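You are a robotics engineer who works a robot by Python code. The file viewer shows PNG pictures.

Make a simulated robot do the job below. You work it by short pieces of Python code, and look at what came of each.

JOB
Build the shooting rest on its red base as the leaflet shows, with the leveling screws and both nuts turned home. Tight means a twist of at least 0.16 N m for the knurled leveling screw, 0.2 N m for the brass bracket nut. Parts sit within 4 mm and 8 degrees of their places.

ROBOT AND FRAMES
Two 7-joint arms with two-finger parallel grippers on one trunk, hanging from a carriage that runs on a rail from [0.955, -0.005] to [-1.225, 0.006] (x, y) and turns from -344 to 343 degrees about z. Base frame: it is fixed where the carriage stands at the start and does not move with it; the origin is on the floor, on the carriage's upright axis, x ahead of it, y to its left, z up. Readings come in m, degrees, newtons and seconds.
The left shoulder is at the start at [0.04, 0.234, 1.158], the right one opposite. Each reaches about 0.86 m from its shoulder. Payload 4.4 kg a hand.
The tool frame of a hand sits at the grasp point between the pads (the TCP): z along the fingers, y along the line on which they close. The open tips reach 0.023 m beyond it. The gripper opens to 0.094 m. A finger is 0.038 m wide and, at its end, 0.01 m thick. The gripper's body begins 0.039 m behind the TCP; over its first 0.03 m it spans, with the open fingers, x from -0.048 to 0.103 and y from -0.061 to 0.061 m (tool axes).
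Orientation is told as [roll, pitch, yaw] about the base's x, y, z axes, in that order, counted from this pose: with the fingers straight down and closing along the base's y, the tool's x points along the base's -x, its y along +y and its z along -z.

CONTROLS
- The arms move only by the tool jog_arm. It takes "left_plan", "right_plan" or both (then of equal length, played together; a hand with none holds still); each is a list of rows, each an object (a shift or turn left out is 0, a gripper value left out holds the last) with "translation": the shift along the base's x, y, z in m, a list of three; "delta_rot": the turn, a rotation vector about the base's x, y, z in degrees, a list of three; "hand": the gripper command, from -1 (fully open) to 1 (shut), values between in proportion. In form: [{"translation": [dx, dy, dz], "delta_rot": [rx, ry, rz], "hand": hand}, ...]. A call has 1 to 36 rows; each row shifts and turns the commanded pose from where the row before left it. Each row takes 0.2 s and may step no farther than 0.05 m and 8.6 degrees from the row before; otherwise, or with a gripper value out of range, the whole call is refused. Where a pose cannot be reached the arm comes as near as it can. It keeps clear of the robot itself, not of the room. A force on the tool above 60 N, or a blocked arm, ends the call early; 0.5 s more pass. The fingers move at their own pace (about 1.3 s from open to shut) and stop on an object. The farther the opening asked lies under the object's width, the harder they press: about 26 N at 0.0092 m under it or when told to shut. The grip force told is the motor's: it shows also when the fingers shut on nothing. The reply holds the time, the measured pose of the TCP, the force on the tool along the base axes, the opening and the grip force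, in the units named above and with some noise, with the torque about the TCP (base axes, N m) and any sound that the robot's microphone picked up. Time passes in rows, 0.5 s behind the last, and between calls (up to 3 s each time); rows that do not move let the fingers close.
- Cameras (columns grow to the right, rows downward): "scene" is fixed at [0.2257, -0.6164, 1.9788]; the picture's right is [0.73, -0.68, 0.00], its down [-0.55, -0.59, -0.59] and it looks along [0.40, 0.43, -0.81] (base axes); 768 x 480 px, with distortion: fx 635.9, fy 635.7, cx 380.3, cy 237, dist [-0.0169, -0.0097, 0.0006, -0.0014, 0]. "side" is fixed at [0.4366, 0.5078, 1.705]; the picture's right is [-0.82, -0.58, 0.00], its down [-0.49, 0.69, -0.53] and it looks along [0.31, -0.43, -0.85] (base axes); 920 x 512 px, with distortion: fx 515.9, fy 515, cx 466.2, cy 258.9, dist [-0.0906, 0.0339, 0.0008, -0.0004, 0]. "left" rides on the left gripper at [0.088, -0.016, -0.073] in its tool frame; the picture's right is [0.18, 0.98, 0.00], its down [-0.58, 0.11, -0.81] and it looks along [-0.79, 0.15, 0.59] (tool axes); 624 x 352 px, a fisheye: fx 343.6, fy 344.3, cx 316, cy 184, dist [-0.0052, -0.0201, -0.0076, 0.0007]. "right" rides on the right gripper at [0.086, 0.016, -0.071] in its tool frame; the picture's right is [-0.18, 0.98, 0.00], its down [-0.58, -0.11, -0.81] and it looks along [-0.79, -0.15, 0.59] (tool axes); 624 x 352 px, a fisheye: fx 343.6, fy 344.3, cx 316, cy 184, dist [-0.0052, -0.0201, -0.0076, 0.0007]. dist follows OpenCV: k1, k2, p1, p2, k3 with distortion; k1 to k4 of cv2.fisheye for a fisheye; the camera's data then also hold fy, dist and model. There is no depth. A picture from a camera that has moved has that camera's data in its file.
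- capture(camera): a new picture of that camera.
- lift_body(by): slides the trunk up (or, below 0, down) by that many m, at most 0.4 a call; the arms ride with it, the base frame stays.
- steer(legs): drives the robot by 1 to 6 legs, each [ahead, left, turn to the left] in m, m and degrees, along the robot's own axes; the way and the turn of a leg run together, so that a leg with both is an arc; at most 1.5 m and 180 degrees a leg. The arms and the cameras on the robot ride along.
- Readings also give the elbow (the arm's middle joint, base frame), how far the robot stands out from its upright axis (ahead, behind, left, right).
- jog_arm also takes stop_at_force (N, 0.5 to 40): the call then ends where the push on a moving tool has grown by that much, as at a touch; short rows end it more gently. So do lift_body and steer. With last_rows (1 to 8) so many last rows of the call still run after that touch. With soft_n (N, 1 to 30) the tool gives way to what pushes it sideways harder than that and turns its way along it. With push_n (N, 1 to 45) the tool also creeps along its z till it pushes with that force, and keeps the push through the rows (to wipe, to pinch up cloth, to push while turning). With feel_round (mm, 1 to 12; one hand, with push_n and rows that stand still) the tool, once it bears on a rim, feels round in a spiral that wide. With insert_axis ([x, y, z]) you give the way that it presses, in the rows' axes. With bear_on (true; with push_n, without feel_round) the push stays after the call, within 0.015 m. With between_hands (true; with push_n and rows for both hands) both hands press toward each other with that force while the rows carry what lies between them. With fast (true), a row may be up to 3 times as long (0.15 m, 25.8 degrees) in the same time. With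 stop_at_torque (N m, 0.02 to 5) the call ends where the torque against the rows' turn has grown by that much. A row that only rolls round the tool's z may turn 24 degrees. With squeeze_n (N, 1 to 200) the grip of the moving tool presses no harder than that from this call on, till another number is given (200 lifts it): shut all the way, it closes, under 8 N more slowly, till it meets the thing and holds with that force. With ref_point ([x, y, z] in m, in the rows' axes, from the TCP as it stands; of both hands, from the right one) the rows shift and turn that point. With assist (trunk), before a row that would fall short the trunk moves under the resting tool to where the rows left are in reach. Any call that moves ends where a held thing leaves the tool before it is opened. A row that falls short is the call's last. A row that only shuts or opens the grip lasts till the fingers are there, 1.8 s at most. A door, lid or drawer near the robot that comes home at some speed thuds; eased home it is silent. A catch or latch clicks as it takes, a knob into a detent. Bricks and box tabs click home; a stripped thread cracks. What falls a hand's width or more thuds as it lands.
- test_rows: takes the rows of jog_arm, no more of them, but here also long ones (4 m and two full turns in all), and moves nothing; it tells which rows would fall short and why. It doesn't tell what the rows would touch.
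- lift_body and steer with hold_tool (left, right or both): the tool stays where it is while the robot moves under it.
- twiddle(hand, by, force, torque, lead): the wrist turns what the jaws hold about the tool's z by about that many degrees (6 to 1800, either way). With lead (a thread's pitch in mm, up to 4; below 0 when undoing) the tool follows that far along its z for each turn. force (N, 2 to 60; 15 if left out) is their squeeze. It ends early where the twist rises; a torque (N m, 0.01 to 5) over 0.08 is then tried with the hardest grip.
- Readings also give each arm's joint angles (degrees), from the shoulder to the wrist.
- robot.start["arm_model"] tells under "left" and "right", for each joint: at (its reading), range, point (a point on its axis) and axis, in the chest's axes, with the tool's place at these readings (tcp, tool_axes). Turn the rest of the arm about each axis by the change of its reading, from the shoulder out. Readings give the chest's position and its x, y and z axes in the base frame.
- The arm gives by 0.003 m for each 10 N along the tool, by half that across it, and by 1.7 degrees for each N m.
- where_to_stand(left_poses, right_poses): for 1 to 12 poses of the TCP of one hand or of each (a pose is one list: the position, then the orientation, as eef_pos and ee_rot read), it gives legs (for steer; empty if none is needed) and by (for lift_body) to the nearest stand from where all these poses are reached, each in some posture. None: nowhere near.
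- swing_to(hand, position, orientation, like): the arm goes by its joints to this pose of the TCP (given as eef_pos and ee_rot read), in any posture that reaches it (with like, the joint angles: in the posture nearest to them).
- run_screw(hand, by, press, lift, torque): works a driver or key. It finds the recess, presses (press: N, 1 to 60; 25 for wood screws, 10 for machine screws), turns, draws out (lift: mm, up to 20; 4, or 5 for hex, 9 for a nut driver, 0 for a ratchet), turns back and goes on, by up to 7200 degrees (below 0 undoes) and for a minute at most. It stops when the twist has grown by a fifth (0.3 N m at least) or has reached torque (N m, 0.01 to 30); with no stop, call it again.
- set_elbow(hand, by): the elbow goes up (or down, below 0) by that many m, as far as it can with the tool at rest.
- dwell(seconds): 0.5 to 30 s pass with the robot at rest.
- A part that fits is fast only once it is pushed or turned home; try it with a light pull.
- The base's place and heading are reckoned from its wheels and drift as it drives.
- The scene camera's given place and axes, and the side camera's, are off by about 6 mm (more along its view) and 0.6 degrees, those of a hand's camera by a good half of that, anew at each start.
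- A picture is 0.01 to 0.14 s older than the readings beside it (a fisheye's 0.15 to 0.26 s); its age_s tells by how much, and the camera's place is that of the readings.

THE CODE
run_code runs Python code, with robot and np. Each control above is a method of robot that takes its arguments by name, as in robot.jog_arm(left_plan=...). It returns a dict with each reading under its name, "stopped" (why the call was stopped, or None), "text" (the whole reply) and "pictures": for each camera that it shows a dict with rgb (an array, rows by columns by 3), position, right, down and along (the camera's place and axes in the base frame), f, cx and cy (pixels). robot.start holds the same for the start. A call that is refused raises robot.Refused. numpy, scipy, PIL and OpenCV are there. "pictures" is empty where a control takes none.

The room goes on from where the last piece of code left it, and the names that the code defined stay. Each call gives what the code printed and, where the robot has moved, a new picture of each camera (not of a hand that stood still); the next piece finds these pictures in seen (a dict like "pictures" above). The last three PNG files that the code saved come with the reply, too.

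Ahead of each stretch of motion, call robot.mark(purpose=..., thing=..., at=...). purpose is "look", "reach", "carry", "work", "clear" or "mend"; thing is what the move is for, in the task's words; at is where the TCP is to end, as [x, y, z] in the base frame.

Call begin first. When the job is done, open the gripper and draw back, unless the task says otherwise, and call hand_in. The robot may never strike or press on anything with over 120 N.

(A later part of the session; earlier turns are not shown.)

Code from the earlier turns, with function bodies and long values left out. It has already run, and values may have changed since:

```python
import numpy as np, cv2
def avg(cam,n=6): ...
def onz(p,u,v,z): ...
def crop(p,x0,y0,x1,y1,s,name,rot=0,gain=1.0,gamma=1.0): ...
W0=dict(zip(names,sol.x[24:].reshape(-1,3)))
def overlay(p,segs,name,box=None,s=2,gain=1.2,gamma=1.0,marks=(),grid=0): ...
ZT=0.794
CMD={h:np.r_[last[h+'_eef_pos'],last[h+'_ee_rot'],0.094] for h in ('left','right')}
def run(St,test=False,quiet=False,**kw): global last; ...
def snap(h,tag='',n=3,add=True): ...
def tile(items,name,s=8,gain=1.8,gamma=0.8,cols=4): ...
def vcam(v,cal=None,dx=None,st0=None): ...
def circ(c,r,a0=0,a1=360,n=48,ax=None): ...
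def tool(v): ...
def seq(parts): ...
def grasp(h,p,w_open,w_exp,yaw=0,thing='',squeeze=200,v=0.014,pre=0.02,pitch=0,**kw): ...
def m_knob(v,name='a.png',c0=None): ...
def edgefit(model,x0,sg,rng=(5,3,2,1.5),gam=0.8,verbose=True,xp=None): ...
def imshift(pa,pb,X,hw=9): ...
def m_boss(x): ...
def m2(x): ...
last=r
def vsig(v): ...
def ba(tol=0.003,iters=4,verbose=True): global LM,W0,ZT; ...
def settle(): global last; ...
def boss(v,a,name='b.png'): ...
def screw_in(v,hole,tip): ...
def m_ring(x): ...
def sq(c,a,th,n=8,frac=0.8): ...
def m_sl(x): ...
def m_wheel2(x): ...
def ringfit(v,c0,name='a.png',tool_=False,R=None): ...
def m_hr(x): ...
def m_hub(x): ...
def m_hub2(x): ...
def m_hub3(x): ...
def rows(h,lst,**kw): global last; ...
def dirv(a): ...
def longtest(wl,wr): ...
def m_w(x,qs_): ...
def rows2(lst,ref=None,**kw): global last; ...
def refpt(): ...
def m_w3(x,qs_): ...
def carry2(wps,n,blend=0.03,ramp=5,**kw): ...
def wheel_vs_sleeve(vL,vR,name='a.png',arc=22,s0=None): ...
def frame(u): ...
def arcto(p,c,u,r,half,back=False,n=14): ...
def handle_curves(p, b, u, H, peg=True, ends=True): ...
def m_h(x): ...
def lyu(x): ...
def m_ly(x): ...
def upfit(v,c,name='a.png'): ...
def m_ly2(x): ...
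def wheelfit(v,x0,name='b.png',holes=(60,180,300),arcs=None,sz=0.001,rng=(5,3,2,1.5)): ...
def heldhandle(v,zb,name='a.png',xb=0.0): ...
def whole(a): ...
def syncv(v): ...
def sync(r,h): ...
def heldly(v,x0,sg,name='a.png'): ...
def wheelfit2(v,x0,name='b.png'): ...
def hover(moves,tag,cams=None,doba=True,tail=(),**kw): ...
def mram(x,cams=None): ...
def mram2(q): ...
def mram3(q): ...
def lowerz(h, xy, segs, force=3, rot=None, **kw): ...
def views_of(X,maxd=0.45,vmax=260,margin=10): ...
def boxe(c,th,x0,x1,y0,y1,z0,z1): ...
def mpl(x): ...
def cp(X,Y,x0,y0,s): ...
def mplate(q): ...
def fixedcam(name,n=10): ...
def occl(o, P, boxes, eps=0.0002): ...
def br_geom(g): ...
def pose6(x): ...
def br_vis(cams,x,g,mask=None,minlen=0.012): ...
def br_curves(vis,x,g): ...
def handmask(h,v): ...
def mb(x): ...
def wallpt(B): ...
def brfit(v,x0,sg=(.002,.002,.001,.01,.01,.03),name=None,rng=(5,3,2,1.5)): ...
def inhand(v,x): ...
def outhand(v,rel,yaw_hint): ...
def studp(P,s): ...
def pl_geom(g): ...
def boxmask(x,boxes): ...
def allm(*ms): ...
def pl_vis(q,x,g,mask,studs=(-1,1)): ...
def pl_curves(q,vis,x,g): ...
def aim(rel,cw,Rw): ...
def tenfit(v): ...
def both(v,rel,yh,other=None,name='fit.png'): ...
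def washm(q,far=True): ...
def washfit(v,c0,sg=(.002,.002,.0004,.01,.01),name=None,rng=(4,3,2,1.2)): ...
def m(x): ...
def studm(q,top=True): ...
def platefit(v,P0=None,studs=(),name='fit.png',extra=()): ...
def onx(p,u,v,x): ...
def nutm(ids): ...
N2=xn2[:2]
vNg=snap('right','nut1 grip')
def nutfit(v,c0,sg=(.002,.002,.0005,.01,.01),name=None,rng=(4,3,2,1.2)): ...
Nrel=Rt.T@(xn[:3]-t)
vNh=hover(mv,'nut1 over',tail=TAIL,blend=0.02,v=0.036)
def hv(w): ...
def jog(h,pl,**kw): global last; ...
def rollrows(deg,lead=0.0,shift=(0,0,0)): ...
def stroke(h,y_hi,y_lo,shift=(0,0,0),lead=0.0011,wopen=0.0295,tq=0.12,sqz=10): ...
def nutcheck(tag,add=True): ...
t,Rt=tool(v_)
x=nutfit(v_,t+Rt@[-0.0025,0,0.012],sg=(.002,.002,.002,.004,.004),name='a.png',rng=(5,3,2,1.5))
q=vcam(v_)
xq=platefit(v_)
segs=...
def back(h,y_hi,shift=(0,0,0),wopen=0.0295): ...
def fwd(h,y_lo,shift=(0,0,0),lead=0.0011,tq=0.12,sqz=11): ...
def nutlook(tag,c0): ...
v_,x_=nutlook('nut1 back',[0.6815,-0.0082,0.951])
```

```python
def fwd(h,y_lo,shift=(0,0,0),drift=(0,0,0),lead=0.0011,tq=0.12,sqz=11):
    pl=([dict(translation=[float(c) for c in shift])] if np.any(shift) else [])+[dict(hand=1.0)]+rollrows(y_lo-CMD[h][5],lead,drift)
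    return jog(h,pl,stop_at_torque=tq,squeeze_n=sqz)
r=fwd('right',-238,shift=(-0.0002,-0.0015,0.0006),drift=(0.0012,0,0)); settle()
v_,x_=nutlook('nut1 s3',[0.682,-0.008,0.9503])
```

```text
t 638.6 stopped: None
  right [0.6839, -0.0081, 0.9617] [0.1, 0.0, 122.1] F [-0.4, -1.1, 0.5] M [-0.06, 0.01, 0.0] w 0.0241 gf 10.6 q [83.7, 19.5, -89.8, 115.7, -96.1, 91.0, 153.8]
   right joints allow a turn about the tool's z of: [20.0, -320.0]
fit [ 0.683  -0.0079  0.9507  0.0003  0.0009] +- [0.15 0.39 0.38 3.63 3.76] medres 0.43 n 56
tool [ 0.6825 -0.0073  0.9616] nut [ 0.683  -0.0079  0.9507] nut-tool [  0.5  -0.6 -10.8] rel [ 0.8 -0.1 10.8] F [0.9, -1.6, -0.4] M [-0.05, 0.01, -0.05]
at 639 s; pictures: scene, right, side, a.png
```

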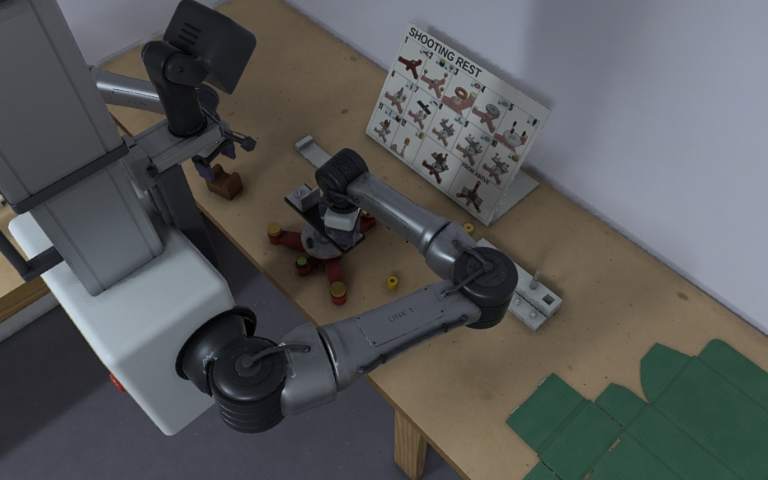

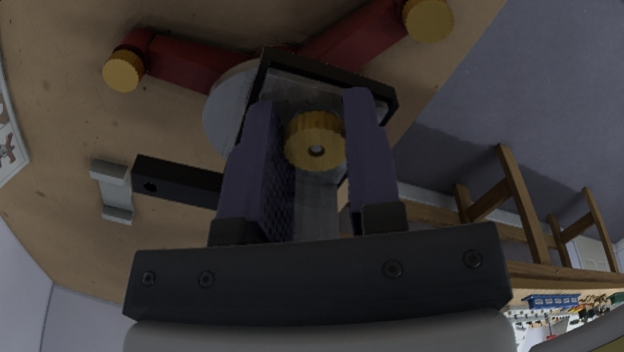

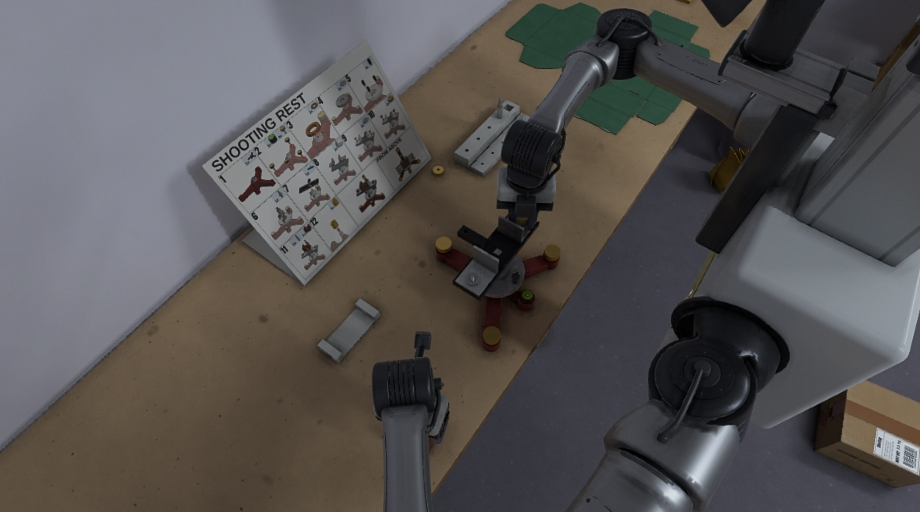

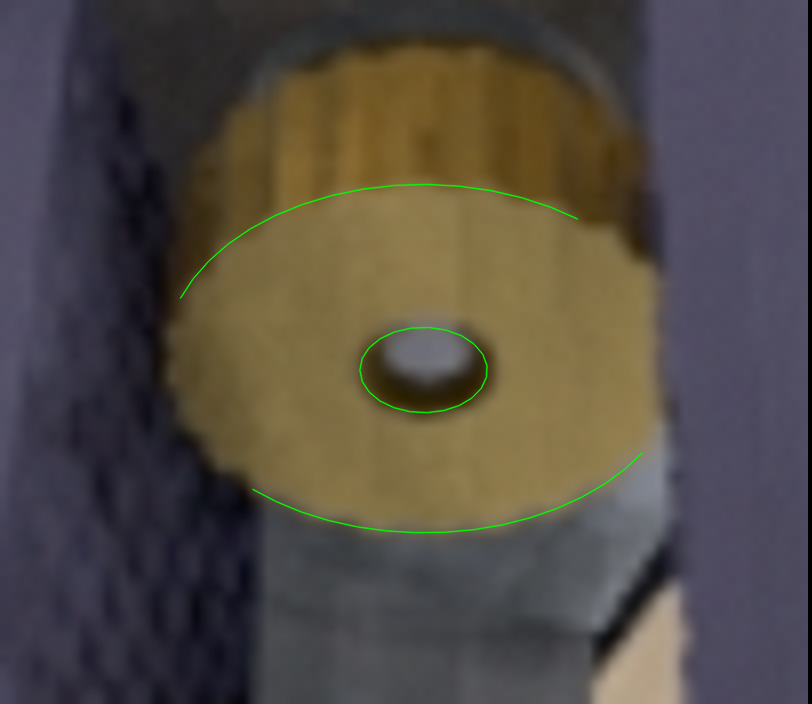

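```python
def stroke(h,y_hi,y_lo,shift=(0,0,0),lead=0.001,wopen=0.0295,tq=0.12,sqz=11):
    y=CMD[h][5]
    pl=[dict(hand=hv(wopen))]+rollrows(y_hi-y,0,shift)+[dict(translation=[0,0,0]),dict(hand=1.0)]+rollrows(y_lo-y_hi,lead)
    return jog(h,pl,stop_at_torque=tq,squeeze_n=sqz)
r=stroke('right',62,-238,shift=(0,-0.0003,0.0003))
if not r['stopped'] and np.linalg.norm(r['right_contact_force'])<4:
    r=stroke('right',62,-238,shift=(0,0,0.0003))
settle()
v_,x_=nutlook('nut1 s5',[0.683,-0.008,0.949])
```

```text
t 646.7 stopped: None
  right [0.6835, -0.0086, 0.9613] [0.3, 0.1, 121.8] F [-1.3, -3.2, 0.8] M [-0.08, 0.02, 0.01] w 0.0228 gf 9.6 q [83.4, 19.5, -89.0, 115.8, -95.9, 91.8, 153.9]
   right joints allow a turn about the tool's z of: [20.0, -320.0]
t 654.1 stopped: None
  right [0.6827, -0.0095, 0.9593] [0.1, 0.0, 122.1] F [-0.3, -2.1, 0.8] M [-0.07, 0.0, 0.13] w 0.0247 gf 10.7 q [83.6, 19.7, -89.0, 116.0, -95.8, 91.6, 153.5]
   right joints allow a turn about the tool's z of: [20.0, -320.0]
fit [ 0.6821 -0.008   0.9491  0.0001  0.0003] +- [0.16 0.4  0.38 3.61 3.74] medres 0.36 n 53
tool [ 0.6824 -0.0087  0.9589] nut [ 0.6821 -0.008   0.9491] nut-tool [-0.3  0.7 -9.8] rel [-0.8 -0.1  9.8] F [-0.7, -3.3, 0.5] M [-0.04, -0.01, 0.08]
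at 655 s; pictures: scene, side, a.png
```

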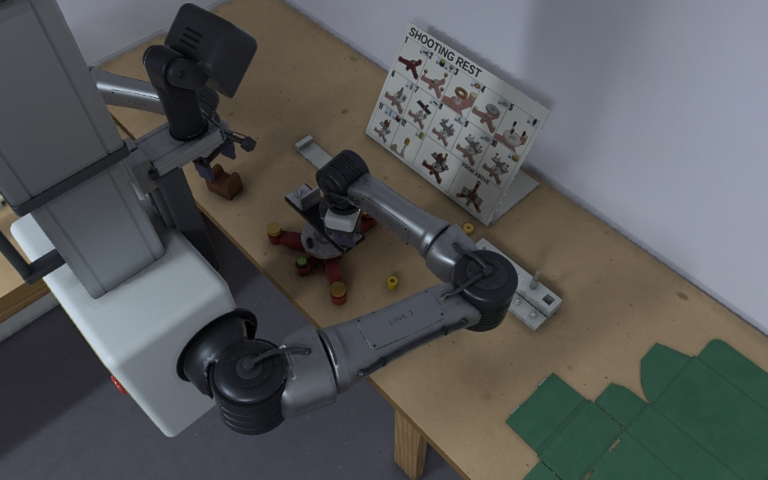

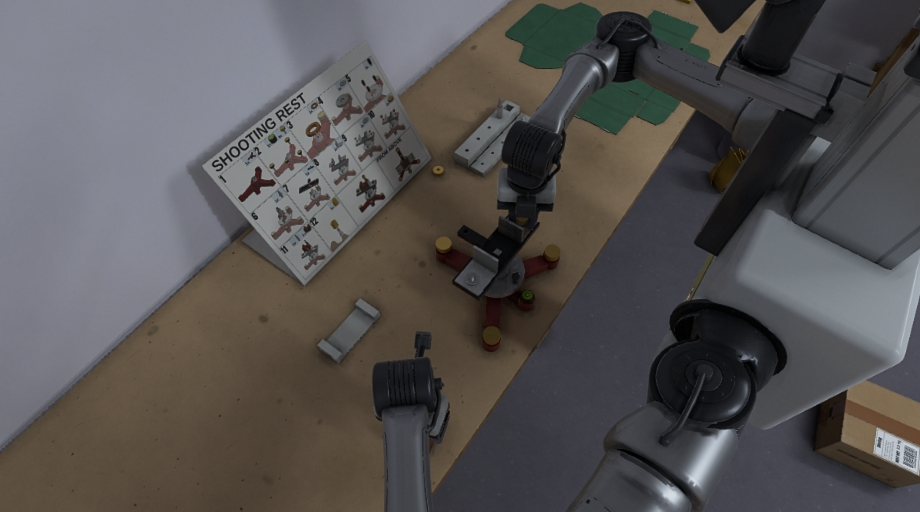

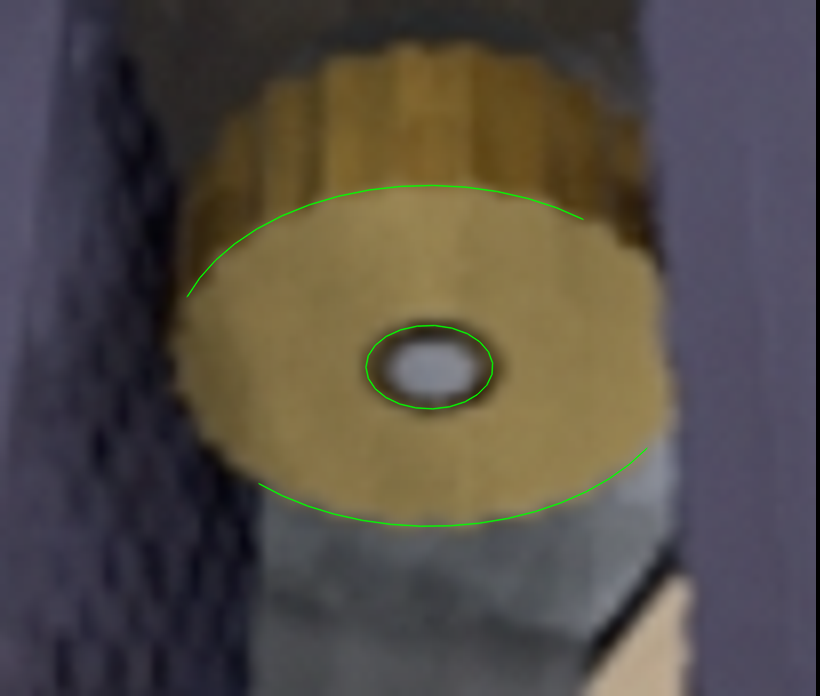

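```python
def tighten(h,deg,tq=0.27,step=3.0):
    n=min(35,int(deg/step))
    return jog(h,[dict(hand=1.0)]+[dict(delta_rot=[0,0,-step],translation=[0,0,-0.001*step/360]) for _ in range(n)],stop_at_torque=tq,squeeze_n=200)
r=back('right',-140,shift=(0.0003,0,0.0008))
y0=CMD['right'][5]
r=tighten('right',102); print('turned',y0-CMD['right'][5])
settle(); print(last['right_contact_force'],last['right_moment'],last['right_ee_rot'])
v_,x_=nutlook('nut1 tight',[0.6825,-0.008,0.9488])
```

```text
t 656.7 stopped: None
  right [0.6835, -0.0084, 0.9597] [0.3, 0.0, -139.8] F [0.1, -0.7, 0.0] M [-0.01, 0.01, -0.02] w 0.0291 gf 0.1 q [85.5, 19.5, -91.9, 115.8, -95.4, 89.0, 56.0]
   right joints allow a turn about the tool's z of: [120.0, -220.0]
t 664.2 stopped: stopped in row 27 (right hand): the torque grew by the amount asked; the commanded pose is now the measured one
  right [0.6847, -0.0091, 0.9616] [0.2, 0.0, 146.5] F [-0.5, -2.2, 0.7] M [0.02, -0.08, -0.03] w 0.0238 gf 26.3 q [83.0, 19.7, -89.3, 115.7, -96.5, 91.6, 129.0]
   right joints allow a turn about the tool's z of: [40.0, -300.0] | stopped in row 27 (right hand): the torque grew by the amount asked; the commanded pose is now the measured one
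turned 73.69999999999999
[1.6, -2.2, 0.7] [0.04, -0.08, -0.01] [0.2, 0.0, 146.6]
fit [ 0.6817 -0.0083  0.9491 -0.0005  0.0001] +- [0.31 0.3  0.38 3.68 3.71] medres 0.34 n 56
tool [ 0.6836 -0.0092  0.9605] nut [ 0.6817 -0.0083  0.9491] nut-tool [ -1.9   0.9 -11.4] rel [-2.1  0.2 11.4] F [1.6, -2.2, 0.7] M [0.04, -0.08, -0.01]
at 665 s; pictures: scene, right, side, a.png
```

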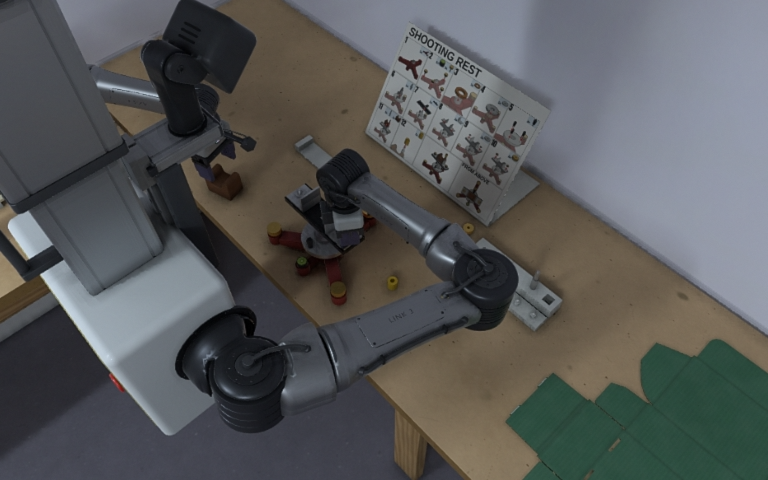

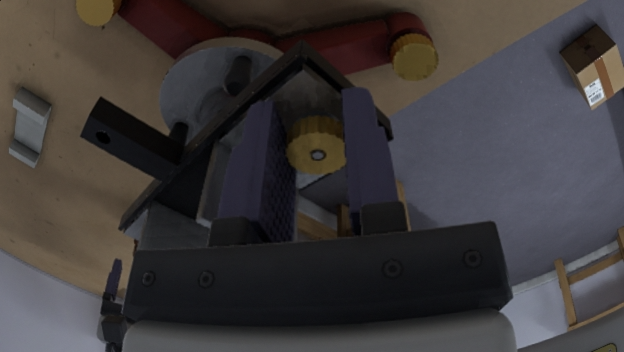

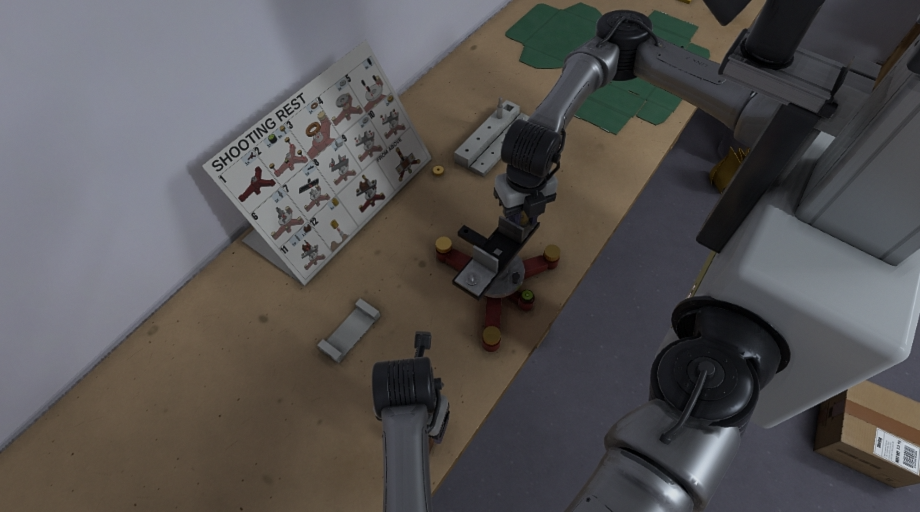

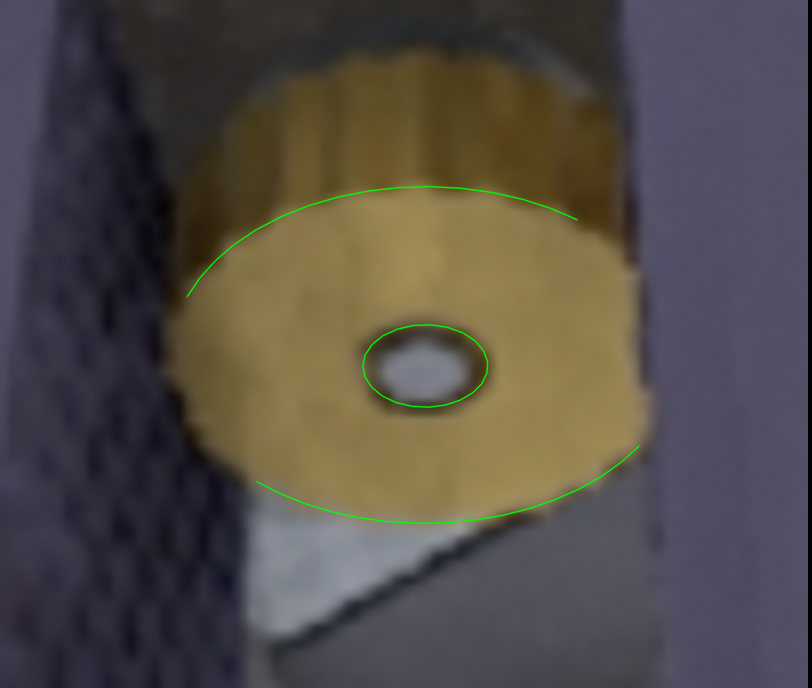

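```python
r=jog('right',[dict(delta_rot=[0,0,-2])]*2+[dict(translation=[0,0,0])]*4,stop_at_torque=0.38)
```

```text
t 666.4 stopped: None
  right [0.6824, -0.0105, 0.9603] [0.4, 0.0, 143.1] F [-2.3, -1.8, 1.8] M [0.0, 0.05, 0.09] w 0.0233 gf 26.1 q [82.8, 19.7, -89.1, 115.9, -96.5, 91.8, 132.8]
   right joints allow a turn about the tool's z of: [40.0, -300.0]
at 666 s; pictures: scene, right, side
```

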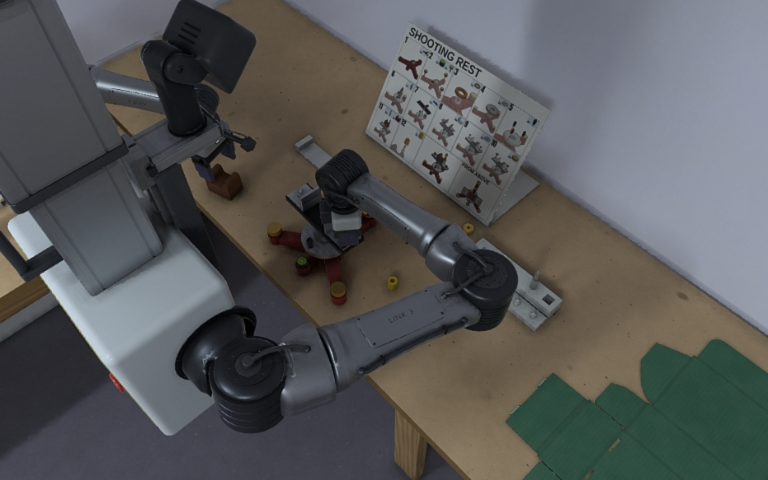

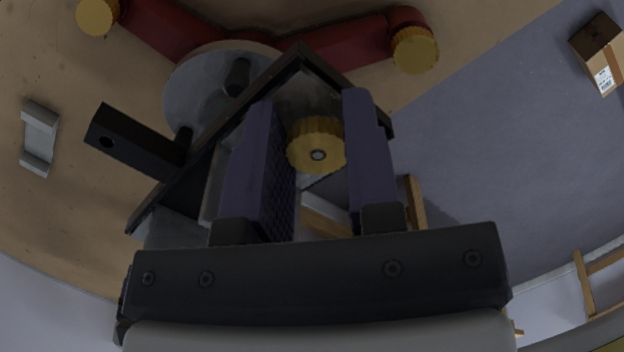

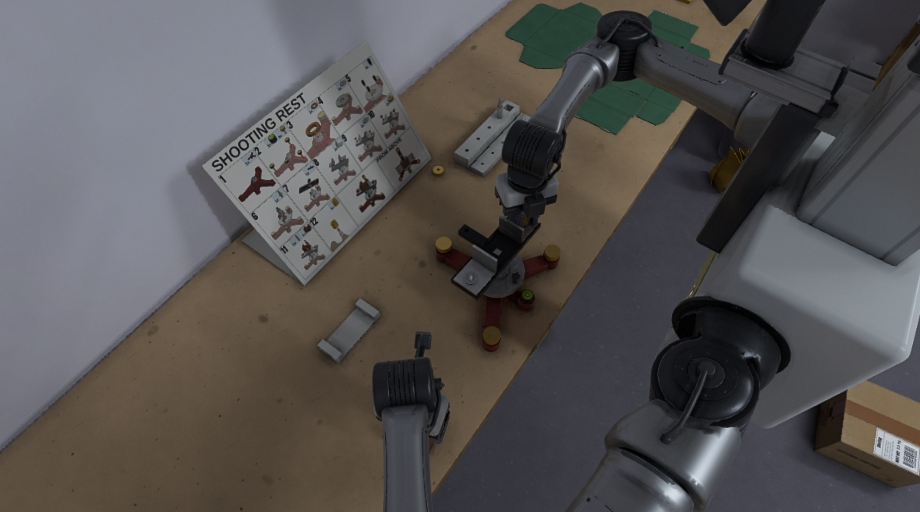

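```python
y0=CMD['right'][5]
r=jog('right',[dict(delta_rot=[0,0,-2.5])]*11,stop_at_torque=0.2); print('turned',y0-CMD['right'][5])
p=avg('right',4)
tile([(v_['p'],280,105,75,75),(p,280,105,75,75)],'t.png',s=9,cols=2,gain=1.8)
```

```text
t 670.1 stopped: None
  right [0.6826, -0.0087, 0.9617] [0.4, 0.1, 115.6] F [-2.3, -2.2, 0.6] M [0.0, 0.02, 0.12] w 0.0237 gf 25.6 q [81.6, 19.5, -87.9, 115.7, -97.1, 93.1, 159.9]
   right joints allow a turn about the tool's z of: [10.0, -330.0]
turned 27.5
at 670 s; pictures: scene, right, side, t.png
```

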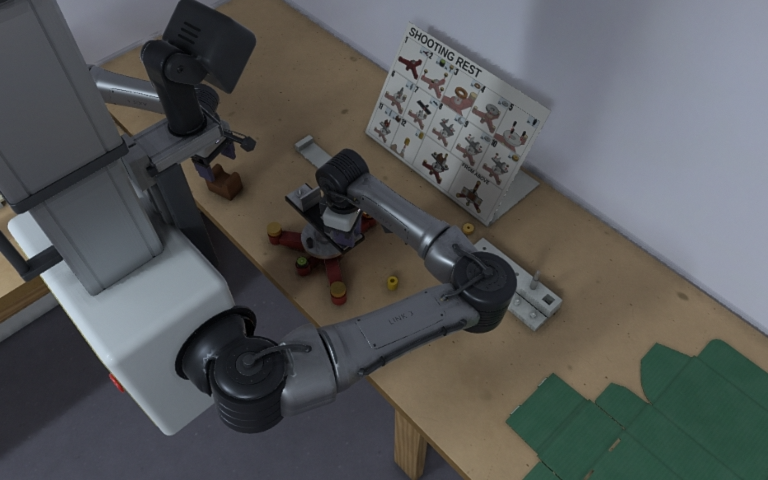

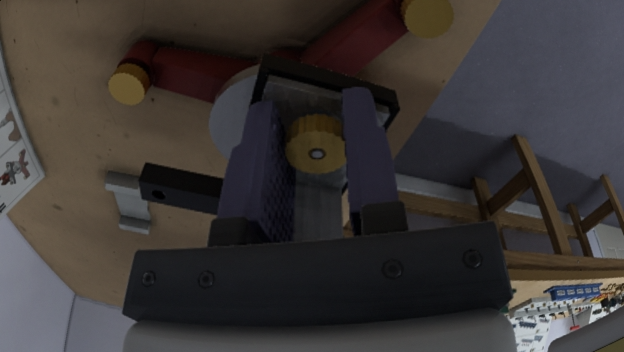

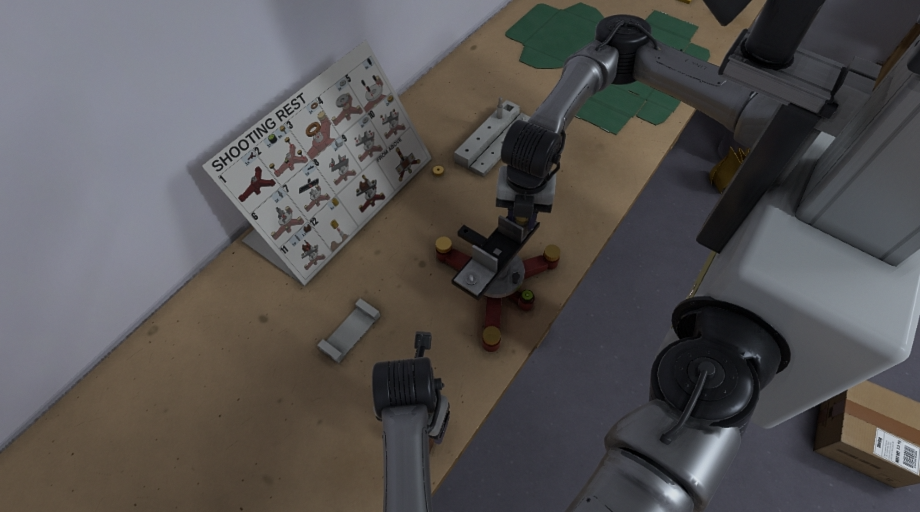

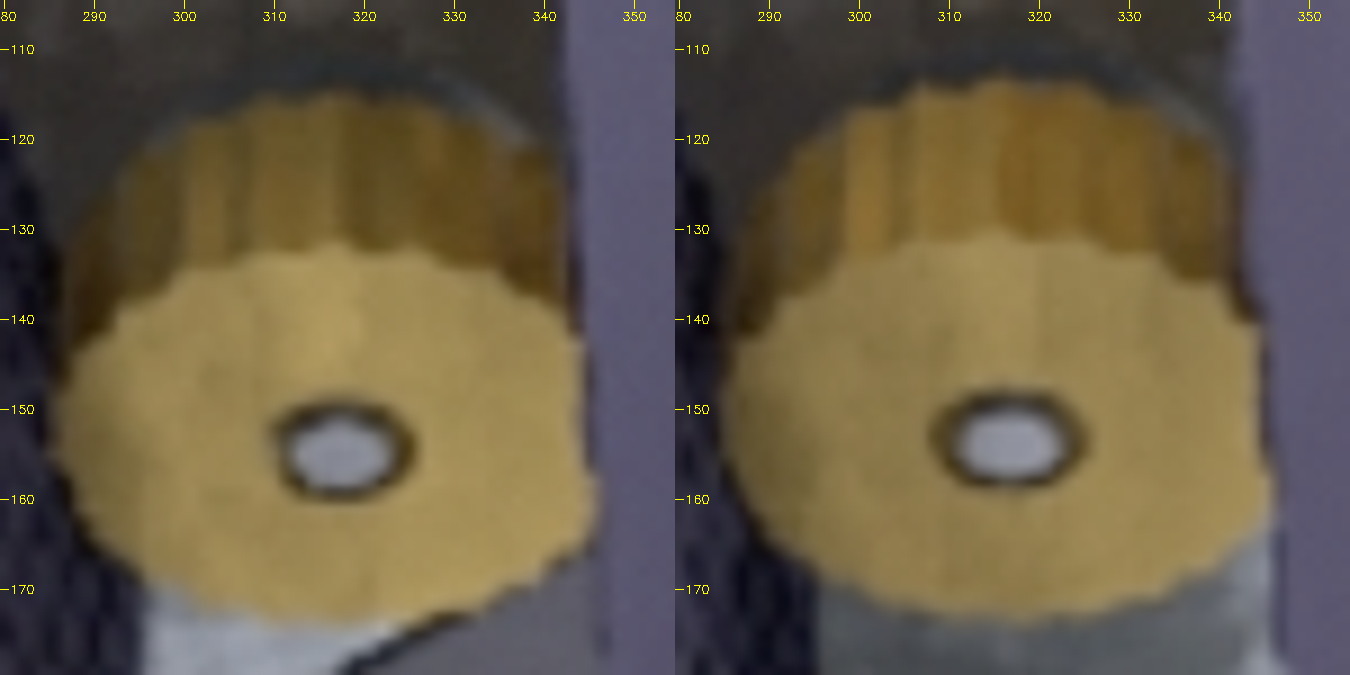

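```python
r=back('right',-150,shift=(0.0003,0,0.0003))
y0=CMD['right'][5]
r=tighten('right',80,tq=0.24,step=2.5); print('turned',y0-CMD['right'][5])
```

```text
t 672.2 stopped: None
  right [0.6833, -0.0086, 0.9625] [0.2, 0.0, -150.1] F [-0.5, 0.1, 0.1] M [0.01, -0.03, 0.01] w 0.0295 gf 0.0 q [84.1, 19.7, -90.4, 115.8, -96.2, 90.4, 65.9]
   right joints allow a turn about the tool's z of: [110.0, -230.0]
t 675.4 stopped: stopped in row 10 (right hand): the torque grew by the amount asked; the commanded pose is now the measured one
  right [0.6831, -0.0085, 0.9624] [0.1, -0.1, -168.4] F [0.6, 0.0, 1.2] M [0.02, -0.09, -0.06] w 0.0224 gf 25.7 q [83.2, 19.7, -89.5, 115.8, -96.5, 91.3, 84.2]
   right joints allow a turn about the tool's z of: [90.0, -250.0] | stopped in row 10 (right hand): the torque grew by the amount asked; the commanded pose is now the measured one
turned 18.30000000000001
at 675 s; pictures: scene, right, side
```

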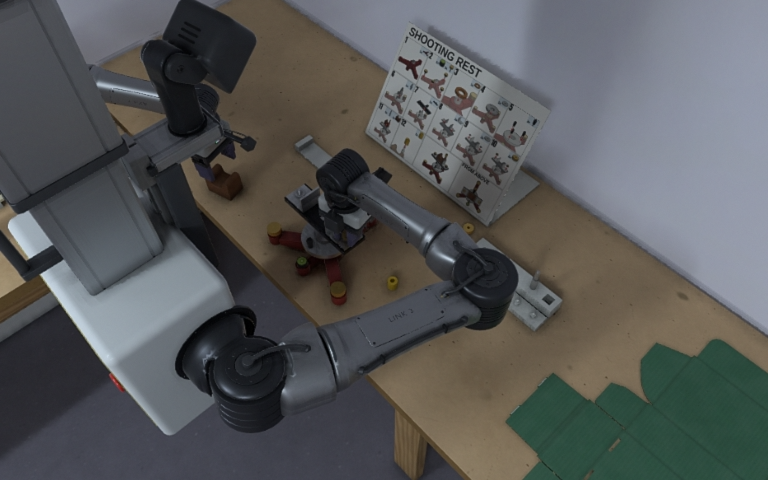

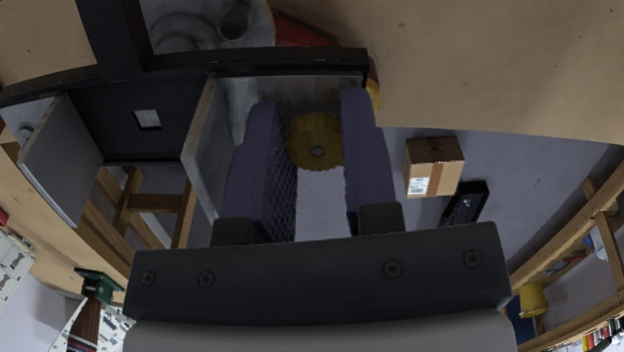

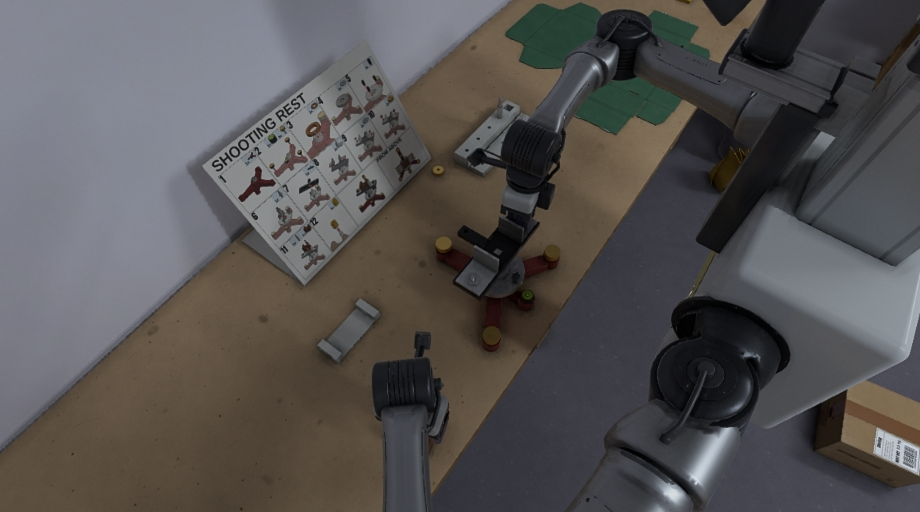

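```python
robot.mark(purpose='clear',thing='brass nut',at=[0.6831,-0.0085,1.0])
St=seq([('grip','right',0.0295),({'right':[dict(z=1.008),dict(p=[0.78,-0.04,1.0],yaw=-115,w=0.04),dict(p=[N2[0],N2[1],0.90],yaw=-15),dict(z=0.852,yaw=0,roll=0,pitch=0)]},dict(blend=0.02,w=8.4)),({'right':[dict(z=0.8247)]},dict(v=0.012)),('grip','right',0.0)])
run(St,test=True)
rk=[W0[k] for k in ('rackh1','rackl1')]; print(rk)
crop(vNg['p'],0,100,320,330,3.5,'c.png',gain=2,gamma=0.8)
q=vcam(vNh)
for uv,z in (((222,161),0.813),((224,178),0.813),((226,192),0.832),((219,216),0.832)): print(onz(q,*uv,z).round(4))
overlay(q,[circ([N2[0],N2[1],0.811],0.012)]+boxe([0.9,-0.2],0,0.006,0.042,-0.17,0.048,ZT,0.8315),'ov.png',box=(80,130,330,270),s=5,gain=1.6)
```

```text
29 rows every row is in reach
[array([ 0.92397629, -0.17631725,  0.83137684]), array([ 0.88027694, -0.17587246,  0.81326908])]
[ 0.8522 -0.149   0.813 ]
[ 0.8826 -0.1593  0.813 ]
[ 0.8854 -0.1546  0.832 ]
[ 0.9358 -0.1865  0.832 ]
at 675 s; pictures: scene, side, c.png, ov.png
```

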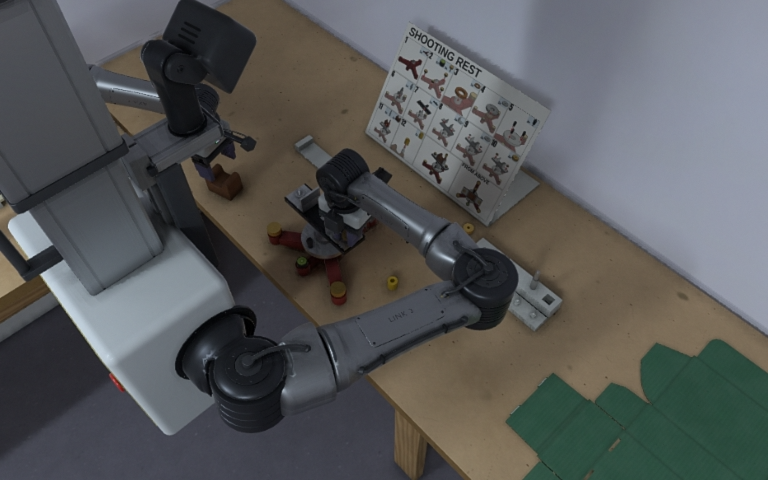

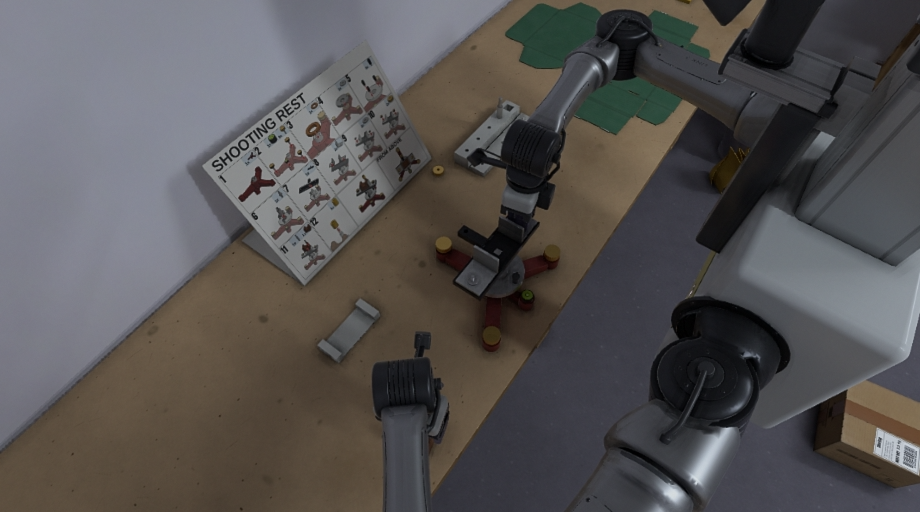

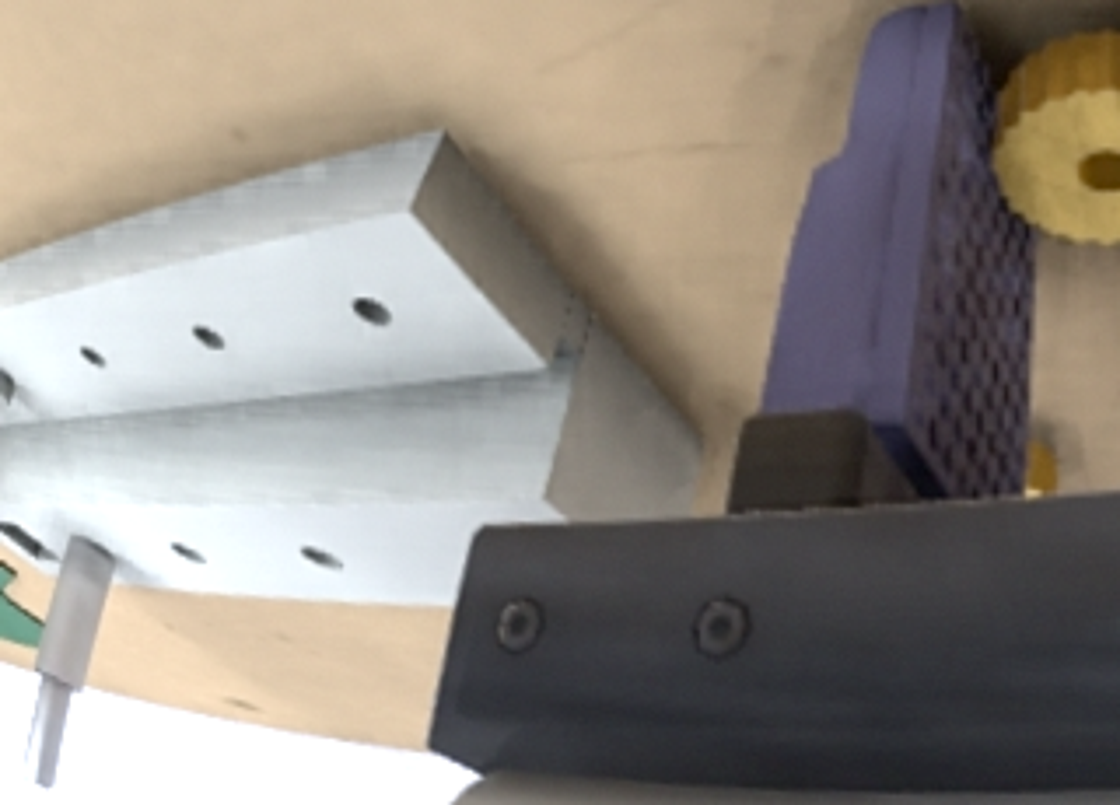

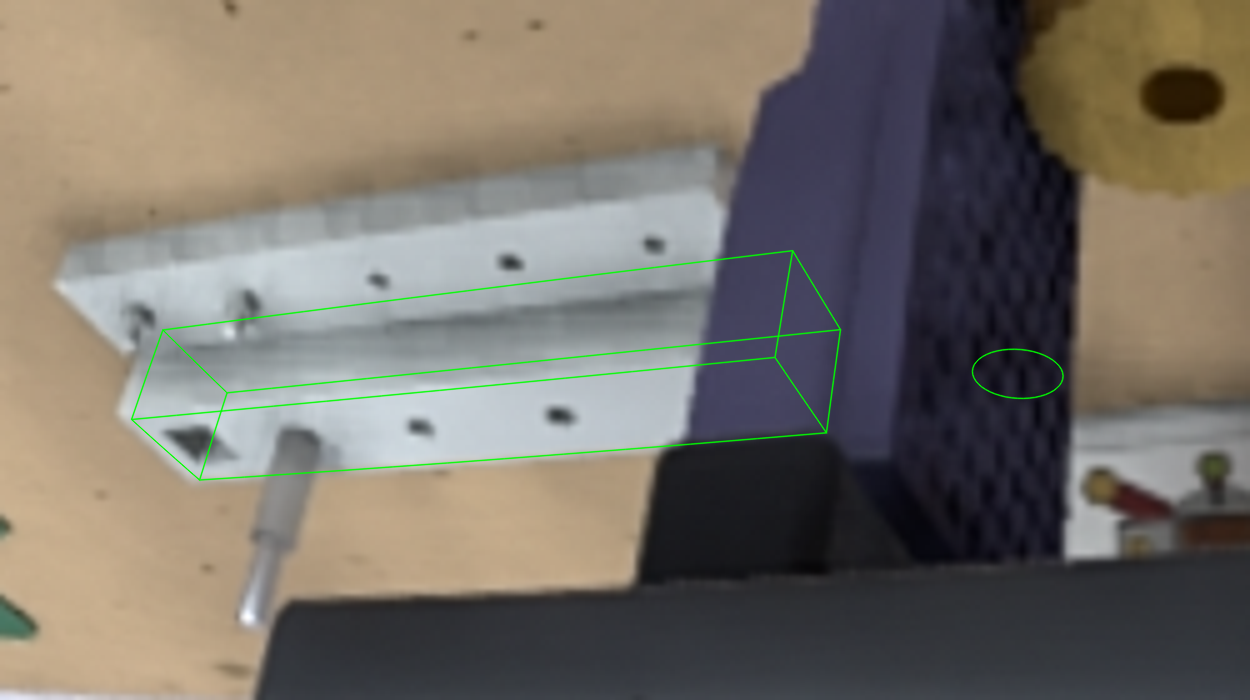

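```python
robot.mark(purpose='reach',thing='brass nut',at=[float(N2[0]),float(N2[1]),0.8247])
r=run(St,squeeze_n=12)
BAG=np.array([0.6222,0.3856])
ok=grasp('left',[BAG[0],BAG[1],0.8345],0.068,0.047,yaw=107.2,thing='bag',v=0.016,pre=0.03,squeeze=200)
settle()
vNg=snap('right','nut2 grip'); vBg=snap('left','bag grip'); ba(0.003,iters=2,verbose=False); ba(0.002,iters=3,verbose=False); syncv(vNg); syncv(vBg)
t,Rt=tool(vNg); xn=nutfit(vNg,[N2[0],N2[1],0.8112],name='a.png'); Nrel=Rt.T@(xn[:3]-t); print(Nrel)
xq=platefit(vNg,name=None) if False else None
cS=fixedcam('scene'); cD=fixedcam('side')
crop(cD,440,190,570,360,6,'s2.png',gain=2,gamma=0.75)
```

```text
t 683.4 stopped: None
  right [0.9522, -0.1051, 0.8234] [-0.3, 0.1, 0.1] F [0.8, -0.3, 0.1] M [0.02, -0.01, 0.02] w 0.0236 gf 12.6 q [75.5, 10.2, -93.3, 47.5, -97.0, 76.3, -141.9]
   right joints allow a turn about the tool's z of: [310.0, -30.0]
   err right [-1.8 -0.3 -1.3]
t 686.2 stopped: None
  left [0.6213, 0.3868, 0.8333] [0.2, 0.1, 107.2] F [0.0, -0.1, -0.3] M [0.0, 0.03, 0.0] w 0.0488 gf 26.2 q [65.7, 81.5, -96.0, 126.8, -111.7, 68.6, -22.8]
   left joints allow a turn about the tool's z of: [150.0, -190.0]
   err left [-0.9  1.2 -1.2]
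grasp ok True
tool right [ 0.9528 -0.1045  0.8228] [-0.35  0.04  0.09] vs cmd [-1.3  0.3 -1.9] vs read [ 0.6  0.6 -0.6]
tool left [0.6225 0.3864 0.834 ] [  0.3    0.03 107.31] vs cmd [ 0.3  0.8 -0.5] vs read [ 1.2 -0.5  0.7]
fit [ 0.9539 -0.1045  0.8112 -0.0003 -0.0024] +- [0.43 0.11 0.39 7.22 6.15] medres 0.35 n 56
[-0.00116889  0.00011197  0.01153803]
at 687 s; pictures: scene, right, left, side, a.png, s2.png
```

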